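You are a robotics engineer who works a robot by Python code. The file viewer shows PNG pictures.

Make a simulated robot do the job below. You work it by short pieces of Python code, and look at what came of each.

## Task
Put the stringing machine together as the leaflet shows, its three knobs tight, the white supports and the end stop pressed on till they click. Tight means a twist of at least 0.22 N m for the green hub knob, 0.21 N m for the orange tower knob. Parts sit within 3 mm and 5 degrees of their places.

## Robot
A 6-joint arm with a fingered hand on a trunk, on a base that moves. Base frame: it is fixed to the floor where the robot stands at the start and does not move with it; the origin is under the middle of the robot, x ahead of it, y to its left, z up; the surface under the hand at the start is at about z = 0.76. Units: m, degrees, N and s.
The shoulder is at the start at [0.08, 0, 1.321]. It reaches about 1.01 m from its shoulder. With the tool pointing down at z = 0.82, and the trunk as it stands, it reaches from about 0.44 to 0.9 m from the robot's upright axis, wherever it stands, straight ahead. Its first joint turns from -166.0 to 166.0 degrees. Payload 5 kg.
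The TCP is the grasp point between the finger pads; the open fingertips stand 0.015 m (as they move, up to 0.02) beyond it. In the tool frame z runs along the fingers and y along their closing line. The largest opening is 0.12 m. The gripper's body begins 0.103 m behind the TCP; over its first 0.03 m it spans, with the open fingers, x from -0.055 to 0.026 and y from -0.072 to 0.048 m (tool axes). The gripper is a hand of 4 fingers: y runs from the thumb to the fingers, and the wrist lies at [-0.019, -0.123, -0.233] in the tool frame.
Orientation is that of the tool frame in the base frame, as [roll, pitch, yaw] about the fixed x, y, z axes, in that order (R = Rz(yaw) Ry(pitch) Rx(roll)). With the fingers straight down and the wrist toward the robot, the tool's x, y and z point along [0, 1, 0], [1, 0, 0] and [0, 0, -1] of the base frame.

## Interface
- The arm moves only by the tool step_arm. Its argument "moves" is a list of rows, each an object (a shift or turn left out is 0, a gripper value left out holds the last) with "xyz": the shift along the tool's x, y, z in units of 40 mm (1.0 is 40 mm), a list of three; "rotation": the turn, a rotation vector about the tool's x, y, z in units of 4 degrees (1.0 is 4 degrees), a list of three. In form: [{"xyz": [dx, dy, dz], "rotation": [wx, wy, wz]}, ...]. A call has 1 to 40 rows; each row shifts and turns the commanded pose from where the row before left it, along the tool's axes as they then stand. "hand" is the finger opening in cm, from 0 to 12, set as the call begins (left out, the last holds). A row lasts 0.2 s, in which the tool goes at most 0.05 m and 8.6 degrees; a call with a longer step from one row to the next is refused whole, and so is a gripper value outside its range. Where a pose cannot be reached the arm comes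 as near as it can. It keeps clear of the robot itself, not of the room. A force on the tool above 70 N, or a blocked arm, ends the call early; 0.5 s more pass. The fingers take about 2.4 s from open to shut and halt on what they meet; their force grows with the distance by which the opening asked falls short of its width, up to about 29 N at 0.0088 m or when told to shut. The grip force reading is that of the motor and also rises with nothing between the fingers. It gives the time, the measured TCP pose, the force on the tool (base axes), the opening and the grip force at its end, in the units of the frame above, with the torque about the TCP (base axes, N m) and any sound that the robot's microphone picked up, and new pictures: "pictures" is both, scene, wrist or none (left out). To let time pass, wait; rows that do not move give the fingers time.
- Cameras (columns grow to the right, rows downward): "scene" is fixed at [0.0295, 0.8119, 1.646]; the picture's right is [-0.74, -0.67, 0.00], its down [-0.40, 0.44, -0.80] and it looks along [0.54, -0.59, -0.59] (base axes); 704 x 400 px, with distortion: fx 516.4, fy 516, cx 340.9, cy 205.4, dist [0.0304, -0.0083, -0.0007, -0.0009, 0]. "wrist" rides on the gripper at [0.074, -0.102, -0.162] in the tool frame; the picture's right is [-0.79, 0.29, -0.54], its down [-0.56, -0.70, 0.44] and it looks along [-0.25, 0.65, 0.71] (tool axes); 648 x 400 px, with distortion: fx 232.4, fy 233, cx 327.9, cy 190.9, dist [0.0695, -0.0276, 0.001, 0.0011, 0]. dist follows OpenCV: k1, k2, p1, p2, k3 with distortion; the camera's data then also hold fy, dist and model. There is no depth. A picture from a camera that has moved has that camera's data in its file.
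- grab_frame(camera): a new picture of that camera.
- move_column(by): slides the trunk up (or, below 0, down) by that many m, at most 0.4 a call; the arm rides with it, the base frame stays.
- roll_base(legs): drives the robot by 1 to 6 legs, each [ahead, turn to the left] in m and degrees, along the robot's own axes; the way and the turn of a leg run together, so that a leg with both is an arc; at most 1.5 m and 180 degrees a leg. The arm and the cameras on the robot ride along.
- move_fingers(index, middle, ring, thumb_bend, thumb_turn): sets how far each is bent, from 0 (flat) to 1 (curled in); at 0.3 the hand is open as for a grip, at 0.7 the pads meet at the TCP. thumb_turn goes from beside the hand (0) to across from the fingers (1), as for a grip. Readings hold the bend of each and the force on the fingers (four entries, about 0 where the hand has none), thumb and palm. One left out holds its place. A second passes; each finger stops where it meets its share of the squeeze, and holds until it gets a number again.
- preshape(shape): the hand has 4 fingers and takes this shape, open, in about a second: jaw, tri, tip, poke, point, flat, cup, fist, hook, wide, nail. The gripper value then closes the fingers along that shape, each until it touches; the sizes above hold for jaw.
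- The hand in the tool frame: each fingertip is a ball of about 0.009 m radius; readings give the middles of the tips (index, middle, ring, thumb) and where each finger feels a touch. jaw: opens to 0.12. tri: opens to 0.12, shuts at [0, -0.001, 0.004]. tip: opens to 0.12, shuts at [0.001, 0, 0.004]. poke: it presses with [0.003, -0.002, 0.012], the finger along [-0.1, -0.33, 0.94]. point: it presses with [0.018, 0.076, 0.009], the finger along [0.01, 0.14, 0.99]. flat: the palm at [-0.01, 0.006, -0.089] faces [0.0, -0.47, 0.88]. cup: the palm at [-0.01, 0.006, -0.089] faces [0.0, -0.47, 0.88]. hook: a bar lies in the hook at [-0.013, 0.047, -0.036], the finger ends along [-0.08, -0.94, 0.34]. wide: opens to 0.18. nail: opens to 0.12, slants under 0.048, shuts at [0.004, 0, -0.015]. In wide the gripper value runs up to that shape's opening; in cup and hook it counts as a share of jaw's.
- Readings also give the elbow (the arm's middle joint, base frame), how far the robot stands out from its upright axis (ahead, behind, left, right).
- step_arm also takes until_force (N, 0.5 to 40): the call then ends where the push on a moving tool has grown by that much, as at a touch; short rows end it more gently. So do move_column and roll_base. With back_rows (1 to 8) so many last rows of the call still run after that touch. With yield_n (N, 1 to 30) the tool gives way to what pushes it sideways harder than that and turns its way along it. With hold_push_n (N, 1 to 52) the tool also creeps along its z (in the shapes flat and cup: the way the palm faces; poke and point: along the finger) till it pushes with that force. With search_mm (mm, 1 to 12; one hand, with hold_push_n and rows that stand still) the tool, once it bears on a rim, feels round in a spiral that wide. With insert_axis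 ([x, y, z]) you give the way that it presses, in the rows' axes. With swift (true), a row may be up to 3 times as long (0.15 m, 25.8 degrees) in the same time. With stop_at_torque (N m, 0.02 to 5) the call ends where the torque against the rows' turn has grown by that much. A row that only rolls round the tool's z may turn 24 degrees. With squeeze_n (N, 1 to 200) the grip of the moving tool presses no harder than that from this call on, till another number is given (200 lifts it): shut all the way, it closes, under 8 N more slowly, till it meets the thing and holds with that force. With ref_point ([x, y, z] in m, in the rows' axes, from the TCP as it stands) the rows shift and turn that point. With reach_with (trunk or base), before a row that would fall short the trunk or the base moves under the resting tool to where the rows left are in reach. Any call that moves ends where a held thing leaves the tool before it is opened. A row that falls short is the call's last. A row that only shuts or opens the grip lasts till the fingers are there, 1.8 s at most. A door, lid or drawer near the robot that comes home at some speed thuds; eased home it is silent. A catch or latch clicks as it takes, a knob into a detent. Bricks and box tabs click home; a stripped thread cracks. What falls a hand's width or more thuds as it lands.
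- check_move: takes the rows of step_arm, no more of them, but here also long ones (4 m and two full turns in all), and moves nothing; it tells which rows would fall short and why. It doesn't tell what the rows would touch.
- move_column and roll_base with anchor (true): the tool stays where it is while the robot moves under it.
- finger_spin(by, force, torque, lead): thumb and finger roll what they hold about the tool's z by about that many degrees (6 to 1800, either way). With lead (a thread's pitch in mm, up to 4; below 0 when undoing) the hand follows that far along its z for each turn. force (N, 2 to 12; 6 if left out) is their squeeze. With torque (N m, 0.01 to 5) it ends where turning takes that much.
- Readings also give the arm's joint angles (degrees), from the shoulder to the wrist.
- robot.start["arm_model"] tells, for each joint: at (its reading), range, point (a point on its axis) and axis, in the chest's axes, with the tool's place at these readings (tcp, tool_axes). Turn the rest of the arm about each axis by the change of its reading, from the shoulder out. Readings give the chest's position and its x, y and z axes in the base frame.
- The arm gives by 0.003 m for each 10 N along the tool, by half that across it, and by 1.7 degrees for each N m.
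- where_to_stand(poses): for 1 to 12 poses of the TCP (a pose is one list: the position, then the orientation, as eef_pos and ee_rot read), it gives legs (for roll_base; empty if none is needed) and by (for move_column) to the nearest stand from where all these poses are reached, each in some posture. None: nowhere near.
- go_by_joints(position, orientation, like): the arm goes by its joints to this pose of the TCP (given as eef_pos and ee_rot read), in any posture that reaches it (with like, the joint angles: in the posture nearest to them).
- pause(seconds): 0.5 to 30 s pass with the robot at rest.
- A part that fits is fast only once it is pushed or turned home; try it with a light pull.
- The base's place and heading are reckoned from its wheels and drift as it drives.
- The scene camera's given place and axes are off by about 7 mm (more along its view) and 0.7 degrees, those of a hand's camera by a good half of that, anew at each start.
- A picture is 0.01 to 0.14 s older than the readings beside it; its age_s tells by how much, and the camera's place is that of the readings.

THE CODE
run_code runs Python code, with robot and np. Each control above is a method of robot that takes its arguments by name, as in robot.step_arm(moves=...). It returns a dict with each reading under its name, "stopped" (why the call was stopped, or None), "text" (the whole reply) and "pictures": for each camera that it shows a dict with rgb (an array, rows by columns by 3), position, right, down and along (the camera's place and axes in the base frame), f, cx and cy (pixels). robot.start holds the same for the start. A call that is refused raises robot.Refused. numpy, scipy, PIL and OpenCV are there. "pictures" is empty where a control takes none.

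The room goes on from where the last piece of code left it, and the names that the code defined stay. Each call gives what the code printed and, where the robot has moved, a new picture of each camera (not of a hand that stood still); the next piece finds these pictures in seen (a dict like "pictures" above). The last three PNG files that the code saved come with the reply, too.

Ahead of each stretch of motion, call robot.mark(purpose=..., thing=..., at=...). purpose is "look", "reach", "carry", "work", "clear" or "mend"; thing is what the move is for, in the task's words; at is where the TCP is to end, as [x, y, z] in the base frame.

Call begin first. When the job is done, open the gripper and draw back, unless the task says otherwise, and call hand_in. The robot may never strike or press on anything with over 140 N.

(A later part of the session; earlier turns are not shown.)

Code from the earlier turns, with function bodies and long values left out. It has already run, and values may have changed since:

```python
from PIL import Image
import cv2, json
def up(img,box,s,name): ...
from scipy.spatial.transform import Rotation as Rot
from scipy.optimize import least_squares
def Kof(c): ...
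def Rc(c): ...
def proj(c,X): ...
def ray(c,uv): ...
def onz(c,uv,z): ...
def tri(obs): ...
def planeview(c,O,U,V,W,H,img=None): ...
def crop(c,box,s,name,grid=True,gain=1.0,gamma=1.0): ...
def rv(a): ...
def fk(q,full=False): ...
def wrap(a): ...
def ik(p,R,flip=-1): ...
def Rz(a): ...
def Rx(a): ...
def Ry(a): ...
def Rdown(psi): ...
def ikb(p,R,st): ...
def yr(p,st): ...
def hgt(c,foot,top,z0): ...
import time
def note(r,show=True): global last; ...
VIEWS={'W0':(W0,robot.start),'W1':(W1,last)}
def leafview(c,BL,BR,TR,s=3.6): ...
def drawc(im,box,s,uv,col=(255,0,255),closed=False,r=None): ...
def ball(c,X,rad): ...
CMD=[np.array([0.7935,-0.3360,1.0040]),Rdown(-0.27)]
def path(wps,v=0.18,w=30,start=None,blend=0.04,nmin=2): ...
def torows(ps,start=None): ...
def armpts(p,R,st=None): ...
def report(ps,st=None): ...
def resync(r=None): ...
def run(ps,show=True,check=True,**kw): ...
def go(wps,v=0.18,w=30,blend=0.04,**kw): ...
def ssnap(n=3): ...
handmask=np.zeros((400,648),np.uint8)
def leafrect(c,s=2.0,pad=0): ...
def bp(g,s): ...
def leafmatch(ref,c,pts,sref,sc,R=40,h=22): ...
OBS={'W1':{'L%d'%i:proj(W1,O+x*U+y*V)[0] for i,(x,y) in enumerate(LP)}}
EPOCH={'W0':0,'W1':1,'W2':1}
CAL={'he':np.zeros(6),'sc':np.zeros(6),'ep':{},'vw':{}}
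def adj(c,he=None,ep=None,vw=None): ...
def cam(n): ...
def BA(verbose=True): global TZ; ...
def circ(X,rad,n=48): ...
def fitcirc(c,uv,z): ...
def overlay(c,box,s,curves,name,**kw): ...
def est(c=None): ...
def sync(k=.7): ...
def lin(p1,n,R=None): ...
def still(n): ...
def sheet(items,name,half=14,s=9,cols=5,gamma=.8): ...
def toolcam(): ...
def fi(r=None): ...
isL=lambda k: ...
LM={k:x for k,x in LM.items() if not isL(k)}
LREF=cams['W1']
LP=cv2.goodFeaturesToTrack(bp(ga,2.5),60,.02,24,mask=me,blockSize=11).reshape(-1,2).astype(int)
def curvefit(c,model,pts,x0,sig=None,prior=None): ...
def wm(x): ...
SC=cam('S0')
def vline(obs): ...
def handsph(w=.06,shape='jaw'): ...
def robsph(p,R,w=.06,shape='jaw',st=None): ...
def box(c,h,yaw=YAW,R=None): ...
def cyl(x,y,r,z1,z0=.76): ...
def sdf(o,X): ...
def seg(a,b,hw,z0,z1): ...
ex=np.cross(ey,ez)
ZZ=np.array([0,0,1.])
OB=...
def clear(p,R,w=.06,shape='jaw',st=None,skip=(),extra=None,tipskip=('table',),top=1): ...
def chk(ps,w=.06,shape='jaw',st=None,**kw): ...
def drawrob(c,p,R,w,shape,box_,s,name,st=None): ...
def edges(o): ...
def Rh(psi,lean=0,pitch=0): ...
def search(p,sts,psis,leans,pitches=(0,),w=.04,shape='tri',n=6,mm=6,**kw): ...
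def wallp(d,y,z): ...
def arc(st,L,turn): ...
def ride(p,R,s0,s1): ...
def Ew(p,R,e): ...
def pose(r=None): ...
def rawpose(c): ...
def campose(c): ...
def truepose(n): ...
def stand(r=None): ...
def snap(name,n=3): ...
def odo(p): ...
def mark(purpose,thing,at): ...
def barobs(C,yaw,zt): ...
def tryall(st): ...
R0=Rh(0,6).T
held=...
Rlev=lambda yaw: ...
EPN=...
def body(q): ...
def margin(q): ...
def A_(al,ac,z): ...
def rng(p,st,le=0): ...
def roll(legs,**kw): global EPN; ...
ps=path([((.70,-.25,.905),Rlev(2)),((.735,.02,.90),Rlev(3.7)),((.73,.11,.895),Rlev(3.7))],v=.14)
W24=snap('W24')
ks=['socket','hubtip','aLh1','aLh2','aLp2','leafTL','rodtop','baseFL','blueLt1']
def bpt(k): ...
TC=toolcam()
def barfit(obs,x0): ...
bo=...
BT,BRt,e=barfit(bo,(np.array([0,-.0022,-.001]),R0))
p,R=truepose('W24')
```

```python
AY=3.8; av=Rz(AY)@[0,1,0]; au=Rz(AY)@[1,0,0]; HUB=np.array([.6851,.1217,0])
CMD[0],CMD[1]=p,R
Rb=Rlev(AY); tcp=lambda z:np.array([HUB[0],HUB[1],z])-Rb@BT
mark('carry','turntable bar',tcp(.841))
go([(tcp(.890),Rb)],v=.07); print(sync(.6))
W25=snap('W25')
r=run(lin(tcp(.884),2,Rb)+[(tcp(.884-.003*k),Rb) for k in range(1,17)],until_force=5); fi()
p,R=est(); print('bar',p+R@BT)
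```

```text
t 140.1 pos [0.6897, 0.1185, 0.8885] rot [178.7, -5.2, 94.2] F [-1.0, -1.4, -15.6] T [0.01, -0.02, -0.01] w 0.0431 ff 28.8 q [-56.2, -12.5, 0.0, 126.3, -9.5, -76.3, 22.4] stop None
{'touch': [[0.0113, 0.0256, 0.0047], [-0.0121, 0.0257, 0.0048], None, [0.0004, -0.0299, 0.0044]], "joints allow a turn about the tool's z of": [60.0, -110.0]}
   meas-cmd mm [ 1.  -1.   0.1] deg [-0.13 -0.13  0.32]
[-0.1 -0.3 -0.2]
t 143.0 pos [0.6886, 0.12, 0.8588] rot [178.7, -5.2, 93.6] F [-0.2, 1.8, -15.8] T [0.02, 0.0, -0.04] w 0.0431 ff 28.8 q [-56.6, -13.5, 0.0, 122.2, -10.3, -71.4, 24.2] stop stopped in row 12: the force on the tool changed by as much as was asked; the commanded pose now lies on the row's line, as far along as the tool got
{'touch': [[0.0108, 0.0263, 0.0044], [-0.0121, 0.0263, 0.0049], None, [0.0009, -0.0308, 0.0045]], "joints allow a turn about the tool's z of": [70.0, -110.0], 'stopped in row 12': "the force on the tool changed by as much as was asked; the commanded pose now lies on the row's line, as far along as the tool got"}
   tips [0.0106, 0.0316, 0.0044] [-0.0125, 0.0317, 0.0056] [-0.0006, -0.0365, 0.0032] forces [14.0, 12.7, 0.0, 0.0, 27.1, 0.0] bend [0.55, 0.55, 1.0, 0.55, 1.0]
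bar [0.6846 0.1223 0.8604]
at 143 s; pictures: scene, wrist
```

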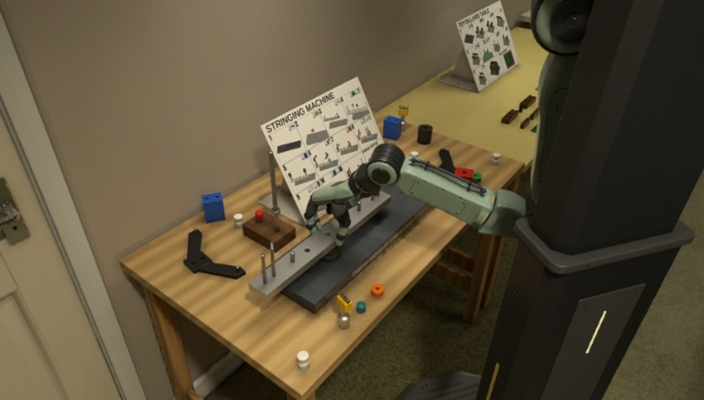

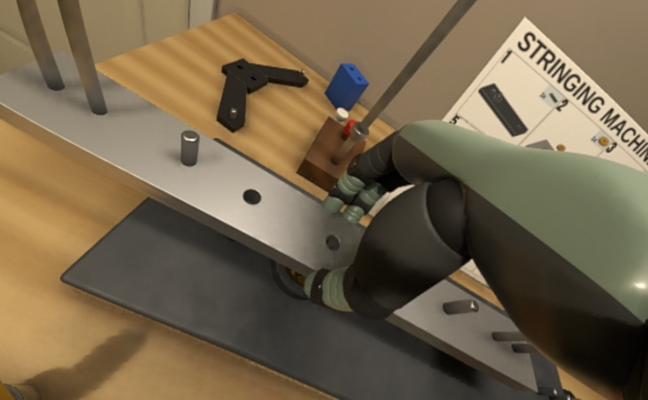

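```python
W26=snap('W26'); t=dict(TC); t['rgb']=W26['rgb']
overlay(t,(315,225,350,260),24,[circ([0,0,0],.0065)@BRt.T+BT,circ([0,0,-.001],.004)@BRt.T+BT],'a.png',gamma=.6)
r=note(robot.pause(seconds=.5)); print(r['mean force'])
```

```text
t 143.5 pos [0.6887, 0.12, 0.8589] rot [178.7, -5.2, 93.6] F [-0.2, 1.6, -15.4] T [0.04, -0.04, 0.01] w 0.0431 ff 29.7 q [-56.6, -13.5, 0.0, 122.2, -10.3, -71.4, 24.2] stop None
[-0.05, 0.91, -15.6]
at 144 s; pictures: scene, wrist, a.png
```

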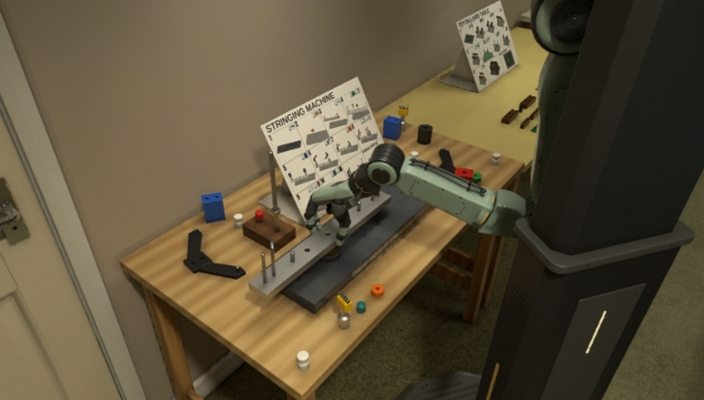

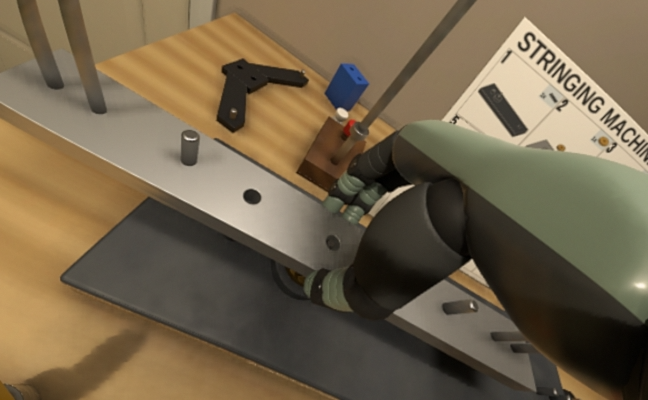

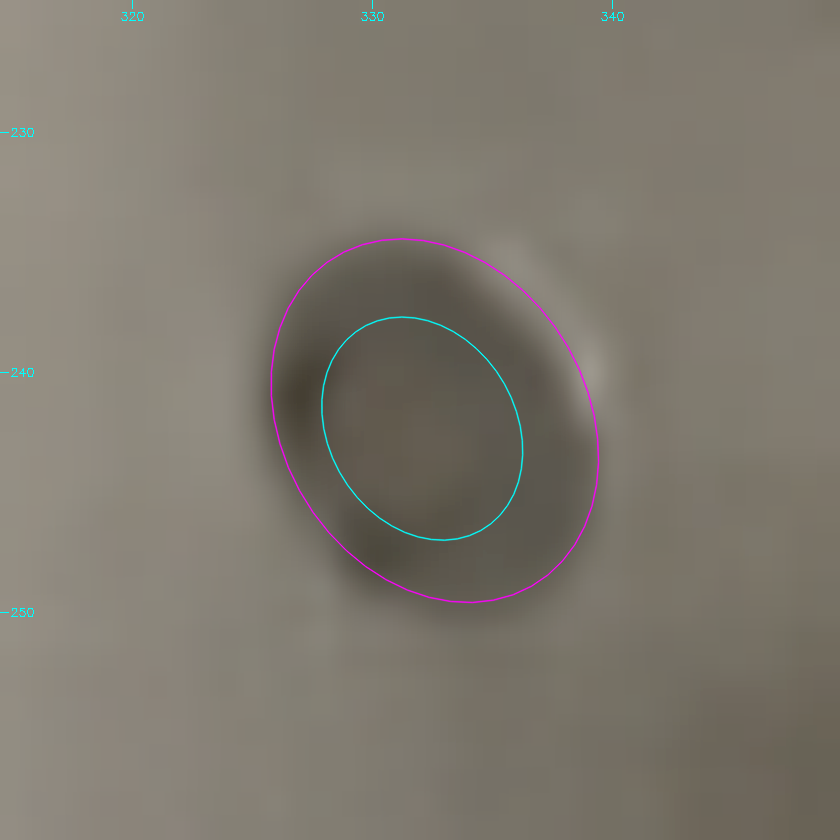

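```python
CMD[0],CMD[1]=est(W26); T=CMD[0]+[0,.0007,0]
r=run([(T-[0,0,.0025*k],CMD[1]) for k in range(0,11)],until_force=13); fi()
p,R=est(); print('bar',p+R@BT,Rot.from_matrix(R@BRt).as_rotvec(degrees=True))
W27=snap('W27')
```

```text
t 146.4 pos [0.6874, 0.1187, 0.8421] rot [179.0, -5.1, 93.5] F [0.0, 1.0, -11.3] T [0.02, 0.09, 0.01] w 0.043 ff 29.0 q [-56.7, -13.9, 0.0, 119.7, -10.5, -68.9, 24.8] stop stopped in row 11: the force on the tool changed by as much as was asked; the commanded pose now lies on the row's line, as far along as the tool got
{'touch': [[0.0112, 0.0259, 0.0058], [-0.0115, 0.0263, 0.0049], None, [0.0, -0.0299, 0.0038]], "joints allow a turn about the tool's z of": [70.0, -120.0], 'stopped in row 11': "the force on the tool changed by as much as was asked; the commanded pose now lies on the row's line, as far along as the tool got"}
   tips [0.0106, 0.0316, 0.0044] [-0.0125, 0.0317, 0.0056] [-0.0006, -0.0365, 0.0032] forces [13.7, 13.3, 0.0, 0.0, 26.9, 0.0] bend [0.55, 0.55, 1.0, 0.55, 1.0]
bar [0.6834 0.1215 0.8439] [-0.1857  0.104   3.5152]
at 146 s; pictures: scene, wrist
```

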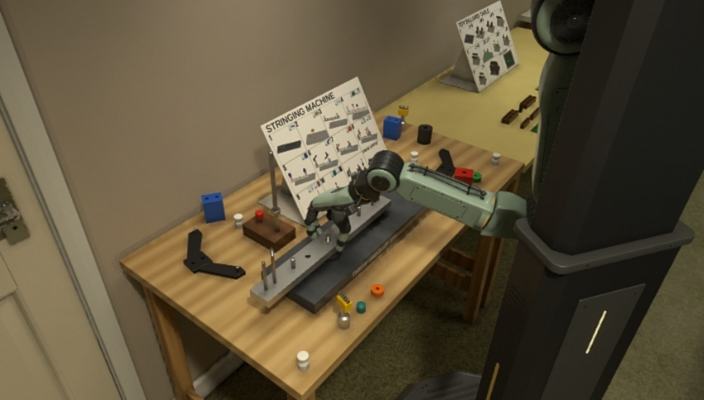

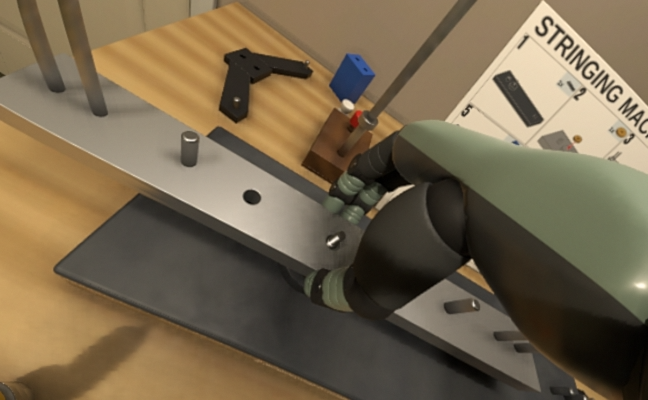

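```python
GONE={'washer','barp1','barp2','hubfoot'}
def gray(c): 
    if 'g' not in c: c['g']=np.sqrt(cv2.cvtColor(c['rgb'],cv2.COLOR_RGB2GRAY).astype(np.float32))
    return c['g']
def automatch(v,R=5,h=7,thr=.85,show=False,skip=()):
    c=cam(v); G=gray(VIEWS[v][0]); out={}
    for k,X in LM.items():
        if isL(k) or k in GONE or k in skip: continue
        uv=proj(c,X)[0]
        if not(h+R<uv[0]<647-h-R and h+R<uv[1]<399-h-R) or handmask[int(uv[1]),int(uv[0])]: continue
        d=X-c['position'];D=np.linalg.norm(d);d/=D
        refs=sorted([(np.degrees(np.arccos(np.clip(d@(X-cam(u)['position'])/np.linalg.norm(X-cam(u)['position']),-1,1))),u) for u in OBS if u!=v and u[0]=='W' and k in OBS[u] and k not in AUTO.get(u,())])
        if not refs or refs[0][0]>32: continue
        u=refs[0][1]; cu=cam(u); off=np.array(OBS[u][k])-proj(cu,X)[0]
        n=ex if k.startswith('leaf') else ZZ; s=3
        gx,gy=np.meshgrid(np.arange(-h*s,h*s+1)/s,np.arange(-h*s,h*s+1)/s); rr=ray(c,np.c_[gx.ravel(),gy.ravel()]+uv); Y=c['position']+rr*(((X-c['position'])@n)/(rr@n))[:,None]
        m=(proj(cu,Y)+off).astype(np.float32); T=cv2.remap(gray(VIEWS[u][0]),m[:,0].reshape(gx.shape),m[:,1].reshape(gx.shape),cv2.INTER_CUBIC)
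        gx,gy=np.meshgrid(np.arange(-(h+R)*s,(h+R)*s+1)/s,np.arange(-(h+R)*s,(h+R)*s+1)/s); I=cv2.remap(G,(gx+uv[0]).astype(np.float32),(gy+uv[1]).astype(np.float32),cv2.INTER_CUBIC)
        M=cv2.matchTemplate(I,T,cv2.TM_CCOEFF_NORMED); j,i=np.unravel_index(M.argmax(),M.shape)
        if M[j,i]>thr and 0<i<M.shape[1]-1 and 0<j<M.shape[0]-1: out[k]=uv+np.array([i,j])/s-R
    AUTO[v]=set(out); return out
AUTO={}
def reg(v,manual=None,leaf=True,R=5,skip=(),show=True,sig=(.0008,.1)):
    "fit this view's small pose correction to the known landmarks"
    o=automatch(v,R,skip=skip)
    if leaf:
        try: o.update(leafmatch(LREF,cam(v),LP,1.5,1.8,R=20))
        except Exception as e: pass
    o.update(manual or {}); o={k:x for k,x in o.items()}; ks=[k for k in o if k in LM]
    base=adj(VIEWS[v][0],CAL['he']); e=CAL['ep'].get(EPOCH[v])
    for it in range(2):
        if not ks: print('no landmarks'); return
        X=np.array([LM[k] for k in ks]); uv=np.array([o[k] for k in ks]); w=np.array([.6 if isL(k) else .45 for k in ks])[:,None]
        f=lambda x:np.r_[((proj(adj(base,None,e,x),X)-uv)/w).ravel(),x/np.r_[[sig[0]]*3,[np.radians(sig[1])]*3]]
        s=least_squares(f,np.zeros(6),loss='soft_l1',x_scale=.001); er=np.linalg.norm(proj(adj(base,None,e,s.x),X)-uv,axis=1)
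        bad=[k for k,x in zip(ks,er) if x>1.5]; ks=[k for k in ks if k not in bad]
        for k in bad: o.pop(k)
    CAL['vw'][v]=s.x; OBS[v]=o
    if show: print('reg',v,[k for k in ks if not isL(k)],sum(map(isL,ks)),'rms %.2f'%np.sqrt((er**2).mean()),'corr mm',(s.x[:3]*1e3).round(1),np.degrees(s.x[3:]).round(2))
reg('W27')
p,R=truepose('W27'); c=cam('W27')
sheet([('W27',str(k[0]),proj(TC,bpt(k))[0]) for k in list(bo)[:2]+[(.126,0,.025)]]+[('W27','tip',proj(c,LM['hubtip'])[0])],'a.png',half=14,s=10,cols=4,gamma=.65)
print(p+R@BT,p+R@bpt((.075,0,0)),LM['socket'],Rot.from_matrix(R@BRt).as_rotvec(degrees=True))
```

```text
reg W27 ['rodfoot', 'aLh1', 'aLh2', 'aLp1', 'aLp2', 'blkBL', 'blueLt1', 'baseBL'] 0 rms 0.36 corr mm [ 0.9 -1.2 -0. ] [-0.05  0.   -0.13]
[0.6839 0.1204 0.8439] [0.6795 0.1953 0.8437] [0.6801 0.1961 0.8215] [-0.1986  0.0619  3.431 ]
at 146 s; pictures: a.png
```

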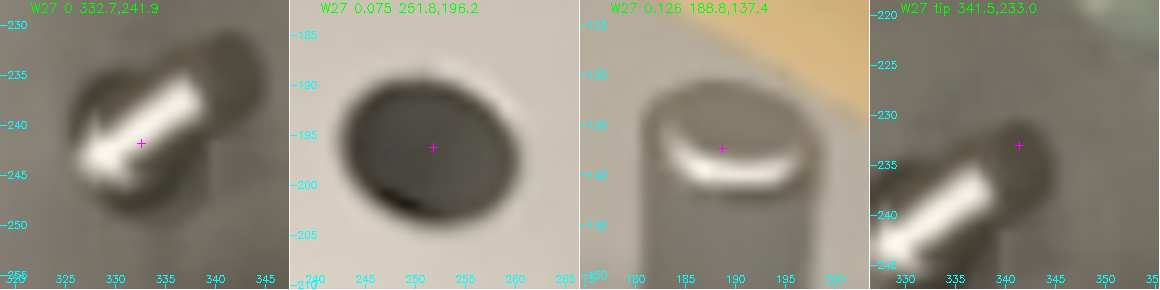

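```python
CMD[0],CMD[1]=p,R
R1=Rz(.35)@R; T=p+R@BT-R1@BT
r=run(lin(T-[0,0,.0028],3,R1)+[(T-[0,0,.0028],R1)]*2); fi()
```

```text
t 147.5 pos [0.6875, 0.119, 0.8418] rot [179.1, -5.1, 94.2] F [0.6, 0.2, -6.2] T [-0.01, 0.08, 0.02] w 0.0434 ff 29.3 q [-56.5, -13.8, 0.0, 119.6, -10.0, -68.9, 24.1] stop None
{'mean force': [0.97, 1.09, -6.45], 'touch': [[0.0115, 0.0265, 0.0051], [-0.0126, 0.0255, 0.0053], None, [0.0003, -0.0293, 0.0035]], "joints allow a turn about the tool's z of": [70.0, -120.0]}
   meas-cmd mm [-0.1  0.8  2.3] deg [-0.06  0.21  0.37]
   tips [0.0106, 0.0316, 0.0044] [-0.0125, 0.0317, 0.0056] [-0.0006, -0.0365, 0.0032] forces [14.1, 13.7, 0.0, 0.0, 26.8, 0.0] bend [0.55, 0.55, 1.0, 0.55, 1.0]
at 148 s; pictures: scene, wrist
```

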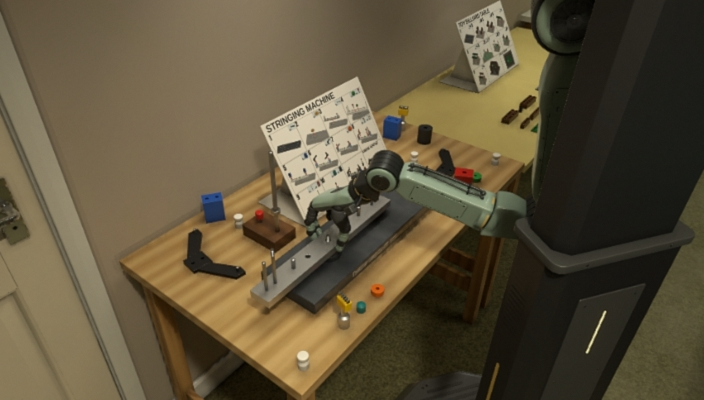

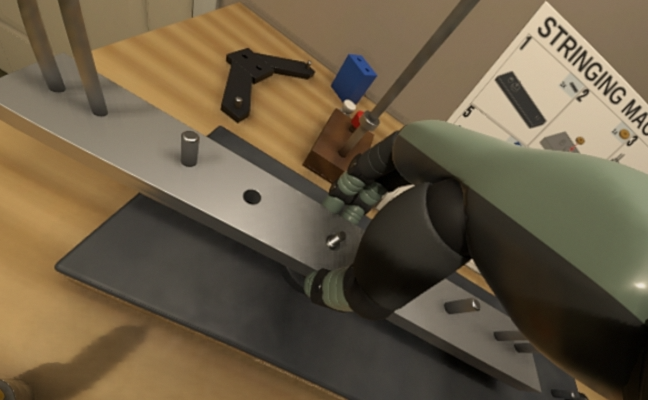

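```python
mark('clear','turntable bar',CMD[0]+[0,0,.07])
p=CMD[0].copy()
run(still(2)+[(p+[0,0,dz],CMD[1]) for dz in(.003,.01,.022,.038,.054,.066,.072)],hand=6.8); fi()
W28=snap('W28'); reg('W28'); CMD[0],CMD[1]=truepose('W28')
ims=[]
for v in('W16','W24','W27','W28'):
    u=proj(cam(v),[.915,.15,.815])[0]; ims.append(crop(VIEWS[v][0],(u[0]-30,u[1]-30,u[0]+30,u[1]+30),10,None,gamma=.7))
Image.fromarray(np.vstack([np.hstack(ims[:2]),np.hstack(ims[2:])])).save('a.png')
```

```text
t 152.1 pos [0.6889, 0.1191, 0.9097] rot [178.8, -5.3, 94.1] F [-0.2, -0.5, -0.1] T [0.04, -0.02, 0.01] w 0.0684 ff 0.1 q [-56.2, -11.1, 0.0, 129.0, -9.3, -80.5, 21.8] stop None
{"joints allow a turn about the tool's z of": [60.0, -100.0]}
   meas-cmd mm [ 1.3  0.9 -1.8] deg [ 0.16 -0.07  0.24]
   tips [0.0113, 0.0438, 0.005] [-0.0107, 0.0434, 0.0053] [0.0005, -0.044, 0.0023] forces [0.0, 0.1, 0.0, 0.0, 0.1, 0.0] bend [0.47, 0.47, 0.95, 0.47, 1.0]
reg W28 ['rodfoot', 'aLh1', 'aLh2', 'aLp1', 'aLp2', 'blkBL', 'blueLt1', 'leafTL', 'baseBL', 'baseFL', 'rodtop'] 0 rms 0.42 corr mm [ 0.8 -0.4  0.6] [ 0.01 -0.02 -0.12]
at 152 s; pictures: scene, wrist, a.png
```

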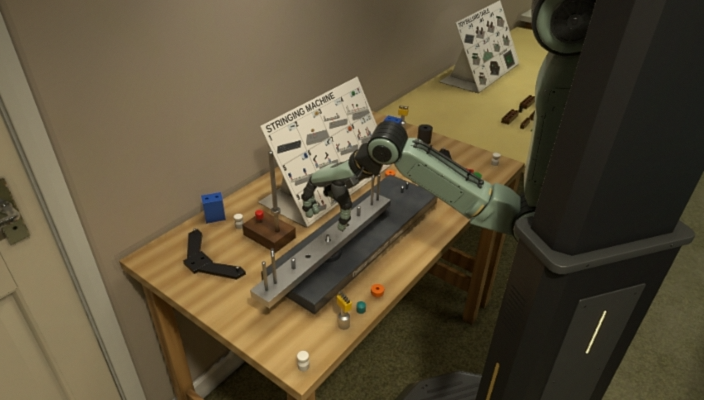

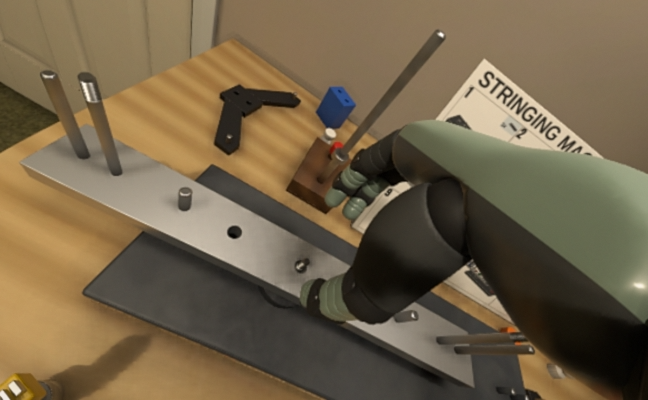

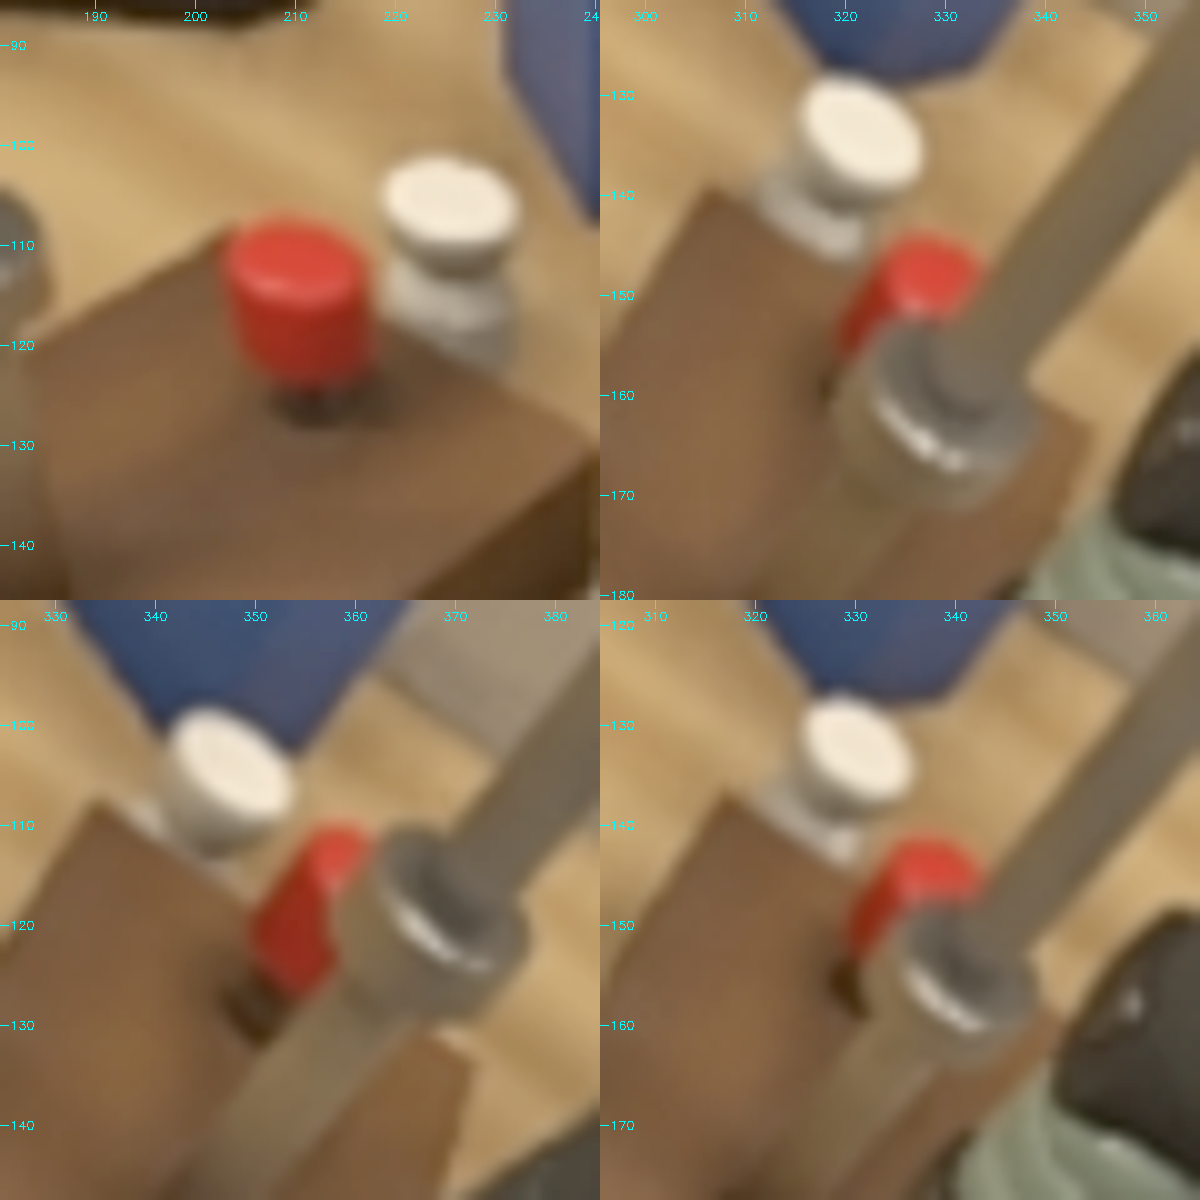

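```python
reg('W16',manual={k:v for k,v in OBS['W16'].items() if not isL(k)})
print('lock top',tri([(cam('W16'),(210,111.8)),(cam('W24'),(329.3,148.8)),(cam('W28'),(338,146)),(SC,(258.8,212.3))]))
print('lock foot',tri([(cam('W16'),(211.6,125.6)),(SC,(258.8,220.7))]))
print('wBL',tri([(cam('W16'),(225.5,105.3)),(cam('W24'),(321.8,133.6)),(cam('W27'),(347.8,103.8)),(cam('W28'),(330.4,132)),(SC,(237.8,216.3))]))
print(fitcirc(cam('W16'),[(203,111),(209.5,107.3),(217.2,112.5),(211,116)],.829))
S28=ssnap()
crop(W28,(10,55,330,300),4,'a.png',gamma=.7); crop(W28,(390,295,570,400),7,'b.png',gamma=.7); crop(S28,(240,165,410,315),7,'c.png',gamma=.7);
```

```text
reg W16 ['leafBL', 'aLh1', 'aLh2', 'blkFR', 'baseBL', 'or1', 'leafBR', 'pinA', 'pinB'] 12 rms 0.29 corr mm [ 0.4 -0.2 -0.1] [-0.04 -0.06  0.12]
lock top (array([0.9097, 0.1476, 0.8273]), [array([-0.2,  0.1]), array([0. , 0.4]), array([ 0.3, -0.2]), array([-0.2,  0. ])])
lock foot (array([0.9117, 0.148 , 0.7975]), [array([ 0.2, -0.4]), array([0.2, 0.2])])
wBL (array([0.9718, 0.1716, 0.7965]), [array([-0.1,  0.3]), array([-0. , -0.2]), array([-0.1,  0.1]), array([-0.1,  0.1]), array([-0.1, -0.3])])
(array([0.9092, 0.1461, 0.829 ]), np.float64(0.01064901768938106), np.float64(0.00023273031166932067))
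at 152 s; pictures: a.png, b.png, c.png
```

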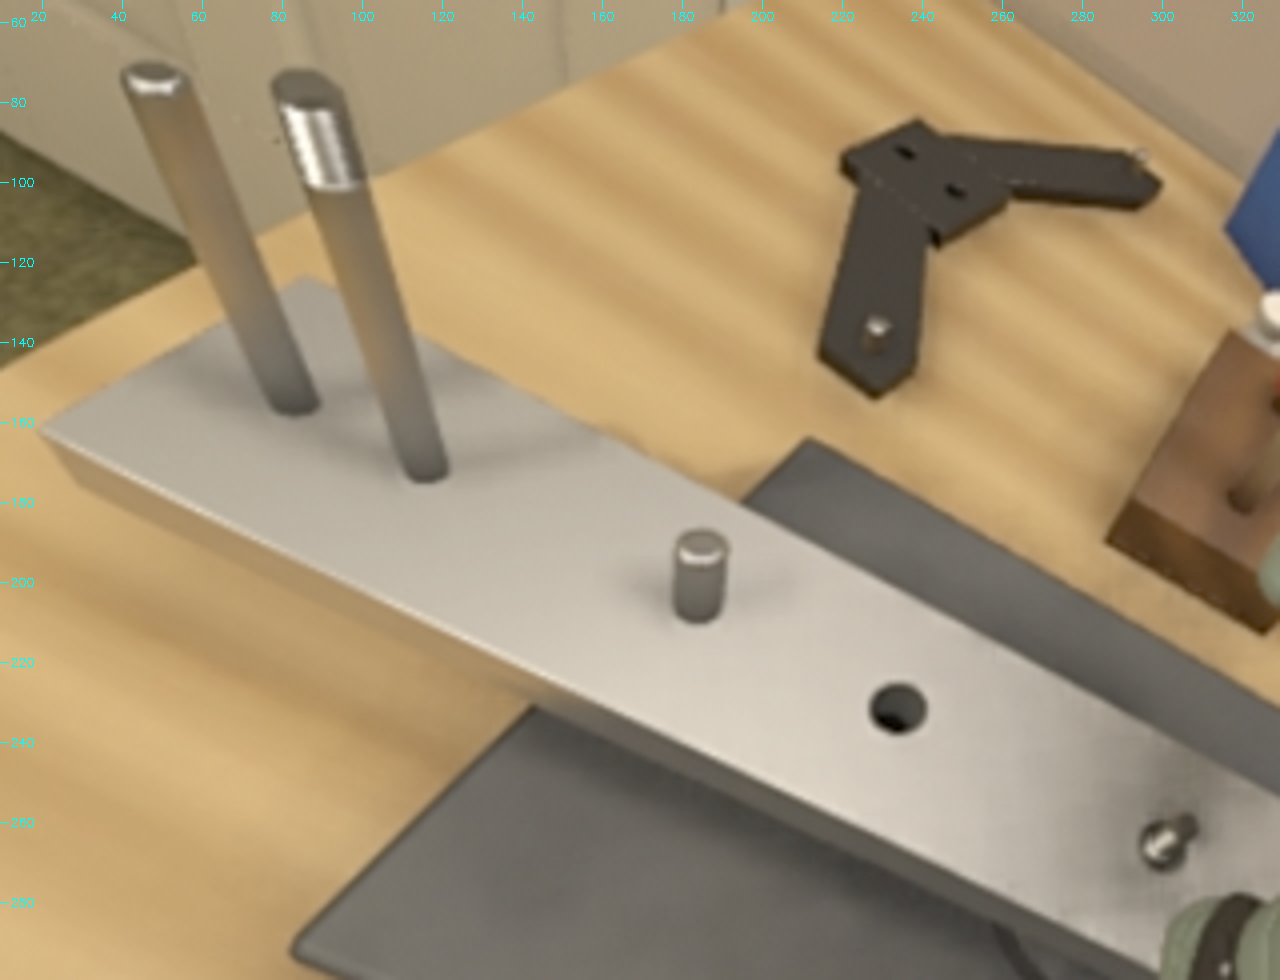

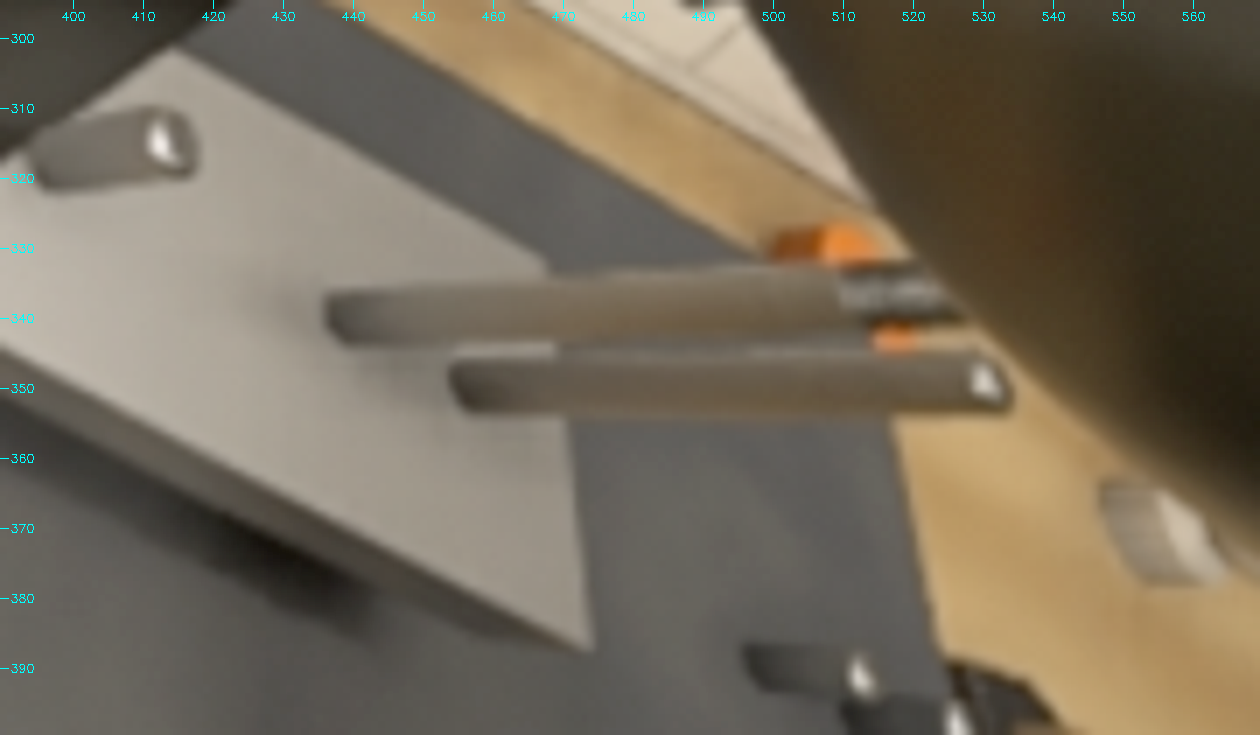

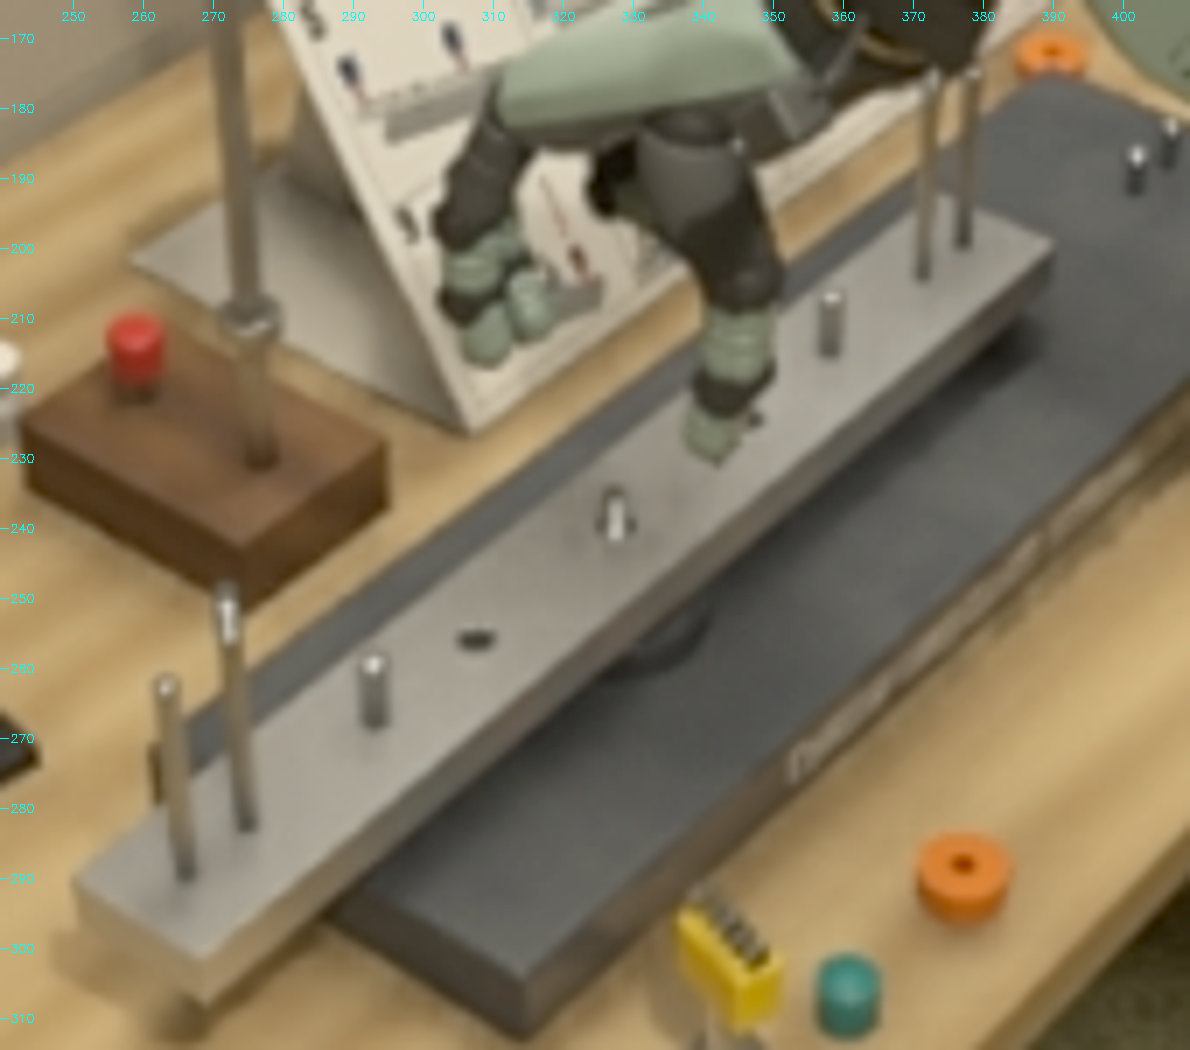

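```python
c=cam('W28'); SC=cam('S0')
for k,a,b in[('lockhole',(233.8,231.4),(307.5,255.9)),('oLtop',(48.3,72.3),(263.3,262.2)),('iLtop',(85.5,76),(271.9,248.8)),('sLtop',(184.8,190.3),(292.8,258.7)),('sRtop',(414.5,314.7),(358.3,206.6)),('oRtop',(531.5,349),(378.7,175.2)),('cFL',(19.5,161.8),(268.5,301.7)),('cBL',(86,123),(250.2,290.3)),('cFR',(474.6,387.8),(390.3,199.3)),('hubtip',(305.5,261),(327.4,235.2))]:
    X,e=tri([(c,a),(SC,b)]); print(k,X,'along %.4f across %.4f'%((X-HUB)@av,(X-HUB)@au),e)
ZB=.8425
OB.update(barobs(HUB,AY,ZB)); OB['lockpin']=cyl(.910,.1475,.0105,.828); OB['wBL']=cyl(.9718,.1716,.012,.797); OB['rod']=cyl(.8467,.1418,.007,1.036); OB['collar']=cyl(.8472,.1423,.011,.868,.85)
st=stand(); print(st)
r_=search((.910,.1475,.823),[st],range(-100,101,10),range(-60,41,10),(-20,0,20),w=.04,shape='tri',n=14,mm=4,skip=('lockpin','block'))
print([x for x in r_ if x[3]==0 and x[4]==0][:4])
```

```text
lockhole [0.6785 0.1959 0.8446] along 0.0745 across -0.0017 [array([ 0. , -0.1]), array([0., 0.])]
oLtop [0.6691 0.3318 0.9241] along 0.2107 across -0.0020 [array([-0.4,  0.6]), array([-0.1, -0.2])]
iLtop [0.6706 0.3044 0.9415] along 0.1832 across -0.0024 [array([ 0.3, -0.4]), array([0.1, 0.1])]
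sLtop [0.675  0.2455 0.8719] along 0.1241 across -0.0019 [array([-0.2,  0.5]), array([-0.2, -0.1])]
sRtop [ 0.6923 -0.0023  0.8723] along -0.1242 across -0.0010 [array([-0., -0.]), array([ 0., -0.])]
oRtop [ 0.6983 -0.0887  0.9241] along -0.2108 across -0.0007 [array([-0.6,  0.5]), array([-0.1, -0.3])]
cFL [0.6399 0.3518 0.843 ] along 0.2326 across -0.0299 [array([-0.2,  0.4]), array([-0.1, -0.1])]
cBL [0.6942 0.3562 0.8434] along 0.2334 across 0.0246 [array([-0.4,  0.7]), array([-0.3, -0.2])]
cFR [ 0.6727 -0.1131  0.8456] along -0.2335 across -0.0279 [array([0., 0.]), array([-0.,  0.])]
hubtip [0.6841 0.1222 0.859 ] along 0.0005 across -0.0010 [array([-0. ,  0.2]), array([-0.1, -0. ])]
(0.24411736172454482, -0.01078474236312227, -30.42379348034619, 1.4194)
(0.027, 6, -30, -20, 20, (0.24411736172454482, -0.01078474236312227, -30.42379348034619, 1.4194), ('wBL', 'fing'))
(0.024, 19, -40, -20, 0, (0.24411736172454482, -0.01078474236312227, -30.42379348034619, 1.4194), ('rod', 'palm'))
(0.023, 17, -20, -20, 20, (0.24411736172454482, -0.01078474236312227, -30.42379348034619, 1.4194), ('wBL', 'fing'))
(0.022, 22, -30, -30, -20, (0.24411736172454482, -0.01078474236312227, -30.42379348034619, 1.4194), ('rod', 'thumb'))
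(0.02, 24, -20, -30, 0, (0.24411736172454482, -0.01078474236312227, -30.42379348034619, 1.4194), ('rod', 'tip'))
(0.02, 25, -10, -20, 20, (0.24411736172454482, -0.01078474236312227, -30.42379348034619, 1.4194), ('collar', 'thumb'))
(0.019, 24, 100, 0, 20, (0.24411736172454482, -0.01078474236312227, -30.42379348034619, 1.4194), ('rod', 'cam'))
(0.018, 31, -30, -20, 0, (0.24411736172454482, -0.01078474236312227, -30.42379348034619, 1.4194), ('rod', 'palm'))
(0.018, 17, 0, -30, 20, (0.24411736172454482, -0.01078474236312227, -30.42379348034619, 1.4194), ('collar', 'thumb'))
(0.017, 23, -20, -40, -20, (0.24411736172454482, -0.01078474236312227, -30.42379348034619, 1.4194), ('rod', 'thumb'))
(0.017, 19, -10, -40, 0, (0.24411736172454482, -0.01078474236312227, -30.42379348034619, 1.4194), ('collar', 'thumb'))
(0.017, 31, 0, -20, 20, (0.24411736172454482, -0.01078474236312227, -30.42379348034619, 1.4194), ('collar', 'thumb'))
(0.016, 22, -40, -20, -20, (0.24411736172454482, -0.01078474236312227, -30.42379348034619, 1.4194), ('rod', 'palm'))
(0.016, 11, 10, -40, 20, (0.24411736172454482, -0.01078474236312227, -30.42379348034619, 1.4194), ('collar', 'thumb'))
[(0.007, 47, 50, 0, 0, (0.24411736172454482, -0.01078474236312227, -30.42379348034619, 1.4194), ('rod', 'palm')), (0.007, 44, 60, 0, 0, (0.24411736172454482, -0.01078474236312227, -30.42379348034619, 1.4194), ('leaflet', 'palm')), (0.005, 40, 70, 0, 0, (0.24411736172454482, -0.01078474236312227, -30.42379348034619, 1.4194), ('leaflet', 'palm')), (-0.001, 51, 40, 0, 0, (0.24411736172454482, -0.01078474236312227, -30.42379348034619, 1.4194), ('rod', 'palm'))]
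at 152 s; pictures: none, as the robot has not moved
```

```python
def fastclear(p,R,w,shape,st,skip,extra,obs):
    X,r,N,q=robsph(p,R,w,shape,st); m=margin(q)
    if extra is not None: X=np.vstack([X,extra[:,:3]@R.T+p]); r=np.r_[r,extra[:,3]]
    C,RAD,os_=obs; near=np.where((np.linalg.norm(X[:,None]-C[None],axis=2)-r[:,None]).min(0)-RAD<.05)[0]
    return min([.05]+[float((sdf(os_[i],X)-r).min()) for i in near]),m
def plan(goal,via,w=.05,shape='tri',skip=(),extra=None,st=None,start=None,iters=250,want=.03,seed=0,tail=(),v=.18,wv=30,blend=.04,head=()):
    "move the via points so that the rounded path is clear and short"
    st=st or stand(); start=start or (CMD[0],CMD[1]); rs=np.random.RandomState(seed)
    os_=[o for k,o in OB.items() if k not in skip]; obs=(np.array([o[1] for o in os_]),np.array([np.linalg.norm(o[2]) if o[0]=='b' else np.hypot(o[2],o[3]) for o in os_]),os_)
    def cost(V):
        wp=list(head)+V+list(tail)+[goal]; ps=path(wp,v*.8,wv*.8,start=start,blend=blend); r=np.array([fastclear(p,R,w,shape,st,skip,extra,obs) for p,R in ps])
        al=[start]+wp; L=sum(max(np.linalg.norm(a[0]-b[0]),Rot.from_matrix(a[1].T@b[1]).magnitude()*.3) for a,b in zip(al,al[1:]))
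        return L+60*np.maximum(want-r[:,0],0).max()+6*np.maximum(want-r[:,0],0).sum()+.02*np.maximum(7-r[:,1],0).sum()
    V=[(np.array(p,float),R) for p,R in via]; best=cost(V)
    for i in range(iters if V else 0):
        s=.03*(1-i/iters)+.004; j=rs.randint(len(V)); N=list(V); N[j]=(V[j][0]+rs.randn(3)*s*(rs.rand(3)<.7),rv(rs.randn(3)*s*3*(rs.rand()<.5))@V[j][1])
        c_=cost(N)
        if c_<best: best,V=c_,N
    ps=path(list(head)+V+list(tail)+[goal],v,wv,start=start,blend=blend); print('via',[p.round(3).tolist() for p,_ in V]); chk(ps,w,shape,st,skip=skip,extra=extra,tipskip=())
    return ps
LK=np.array([.9100,.1475,.8185]); RL=Rh(-38,-20); GL=LK-RL@[0,.001,.004]; PRE=GL-RL@[0,0,.055]
t0=time.time()
ps=plan((PRE,RL),[((.76,.22,.96),Rh(-10,-8)),((.87,.24,.92),Rh(-32,-18))],w=.05); print(time.time()-t0)
chk(path([(GL,RL)],start=(PRE,RL),v=.05),.038,'tri',skip=('lockpin',))
r_=search(A_(.075,0,.855),[st],range(-60,121,10),(-20,),w=.03,n=8,skip=('bar','socket'))
```

```text
via [[0.78, 0.218, 0.893], [0.831, 0.237, 0.878]]
rows 12 min joint margin 9 at 0 [(0.03, 'rod', 'curl', 8), (0.035, 'lockpin', 'tip', 9), (0.036, 'stud', 'tip', 1), (0.04, 'collar', 'tip', 7)]
8.660972833633423
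rows 8 min joint margin 21 at 7 [(0.007, 'block', 'tip', 7), (0.024, 'rod', 'palm', 7), (0.03, 'collar', 'thumb', 7), (0.03, 'wBL', 'tip', 6)]
(0.031, 14, 0, -20, 0, (0.24411736172454482, -0.01078474236312227, -30.42379348034619, 1.4194), ('bsL', 'fing'))
(0.028, 15, -10, -20, 0, (0.24411736172454482, -0.01078474236312227, -30.42379348034619, 1.4194), ('bsL', 'thumb'))
(0.025, 13, 10, -20, 0, (0.24411736172454482, -0.01078474236312227, -30.42379348034619, 1.4194), ('bsL', 'fing'))
(0.023, 9, -20, -20, 0, (0.24411736172454482, -0.01078474236312227, -30.42379348034619, 1.4194), ('bsL', 'thumb'))
(0.018, 13, 20, -20, 0, (0.24411736172454482, -0.01078474236312227, -30.42379348034619, 1.4194), ('bsL', 'fing'))
(0.012, 12, 30, -20, 0, (0.24411736172454482, -0.01078474236312227, -30.42379348034619, 1.4194), ('bsL', 'fing'))
(0.009, 14, 90, -20, 0, (0.24411736172454482, -0.01078474236312227, -30.42379348034619, 1.4194), ('bsL', 'fing'))
(0.008, 19, 120, -20, 0, (0.24411736172454482, -0.01078474236312227, -30.42379348034619, 1.4194), ('bsL', 'fing'))
at 152 s; pictures: none, as the robot has not moved
```

```python
mark('reach','lock pin',GL)
run(ps,hand=4.0); fi()
W29=snap('W29'); reg('W29'); CMD[0],CMD[1]=truepose('W29')
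overlay(cam('W29'),(230,190,370,320),7,[circ([.91,.1475,.8273],.0105),circ([.91,.1475,.808],.0105),circ([.9718,.1716,.7965],.012)],'a.png',gamma=.7);
```

```text
t 154.9 pos [0.9201, 0.1628, 0.8738] rot [-180.0, 20.0, 52.0] F [0.0, 0.6, 0.5] T [-0.02, -0.03, -0.01] w 0.0388 ff 0.0 q [-62.3, 42.7, 0.0, 46.2, -41.2, -91.9, 62.8] stop None
{"joints allow a turn about the tool's z of": [10.0, -120.0]}
   meas-cmd mm [-2.2  1.3 -0.1] deg [0.   0.   0.15]
   tips [0.0117, 0.0286, 0.0043] [-0.0119, 0.0281, 0.0044] [-0.0001, -0.0301, 0.0032] forces [0.0, 0.1, 0.0, 0.1, 0.0, 0.0] bend [0.57, 0.57, 0.95, 0.57, 1.0]
no landmarks
at 155 s; pictures: scene, wrist, a.png
```

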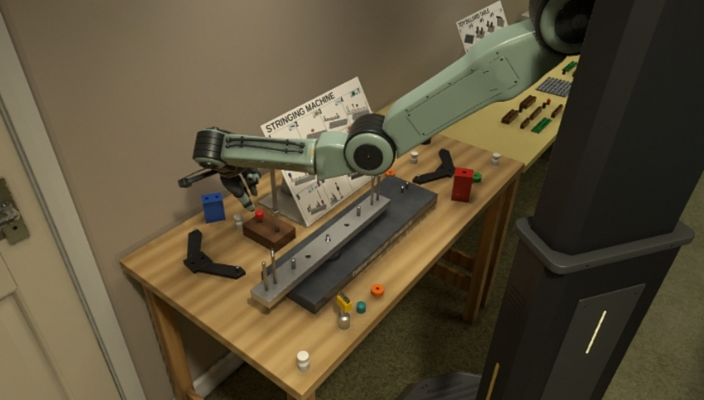

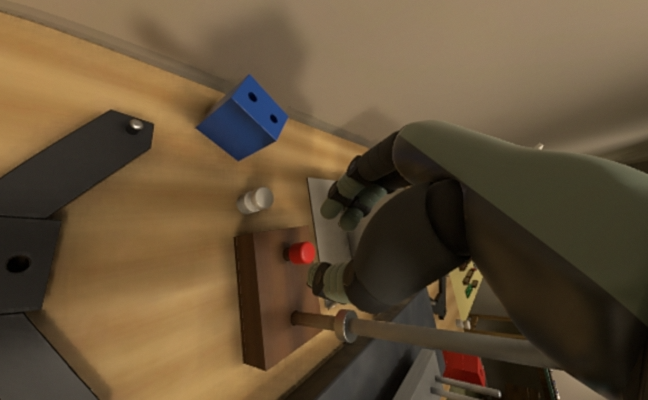

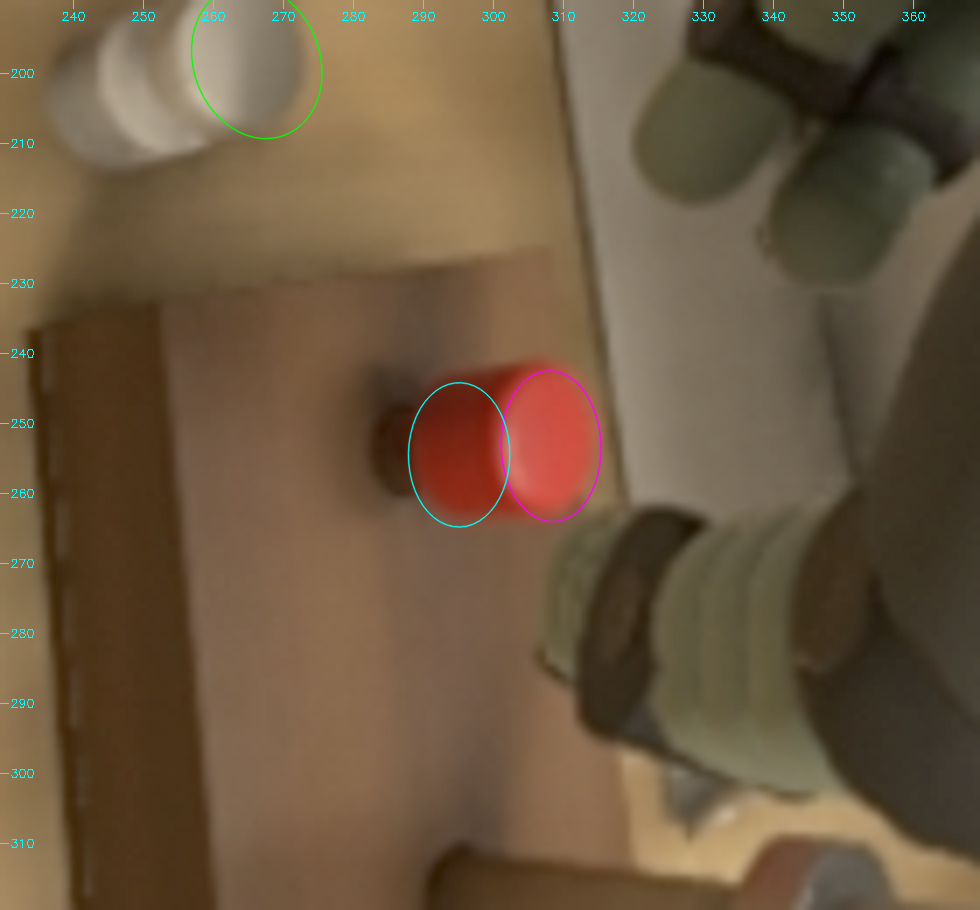

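```python
crop(W29,(100,60,310,230),6,'a.png',gamma=.7)
ims=[]
for v in('W16','W24','W14'):
    u=proj(cam(v),[1.052,.195,.80])[0]; ims.append(crop(VIEWS[v][0],(u[0]-32,u[1]-32,u[0]+32,u[1]+32),7,None,gamma=.7))
Image.fromarray(np.hstack(ims)).save('b.png')
S29=ssnap(); drawrob(cam(S29),*CMD,.039,'tri',(160,110,300,240),8,'c.png')
```

```text
at 155 s; pictures: a.png, b.png, c.png
```

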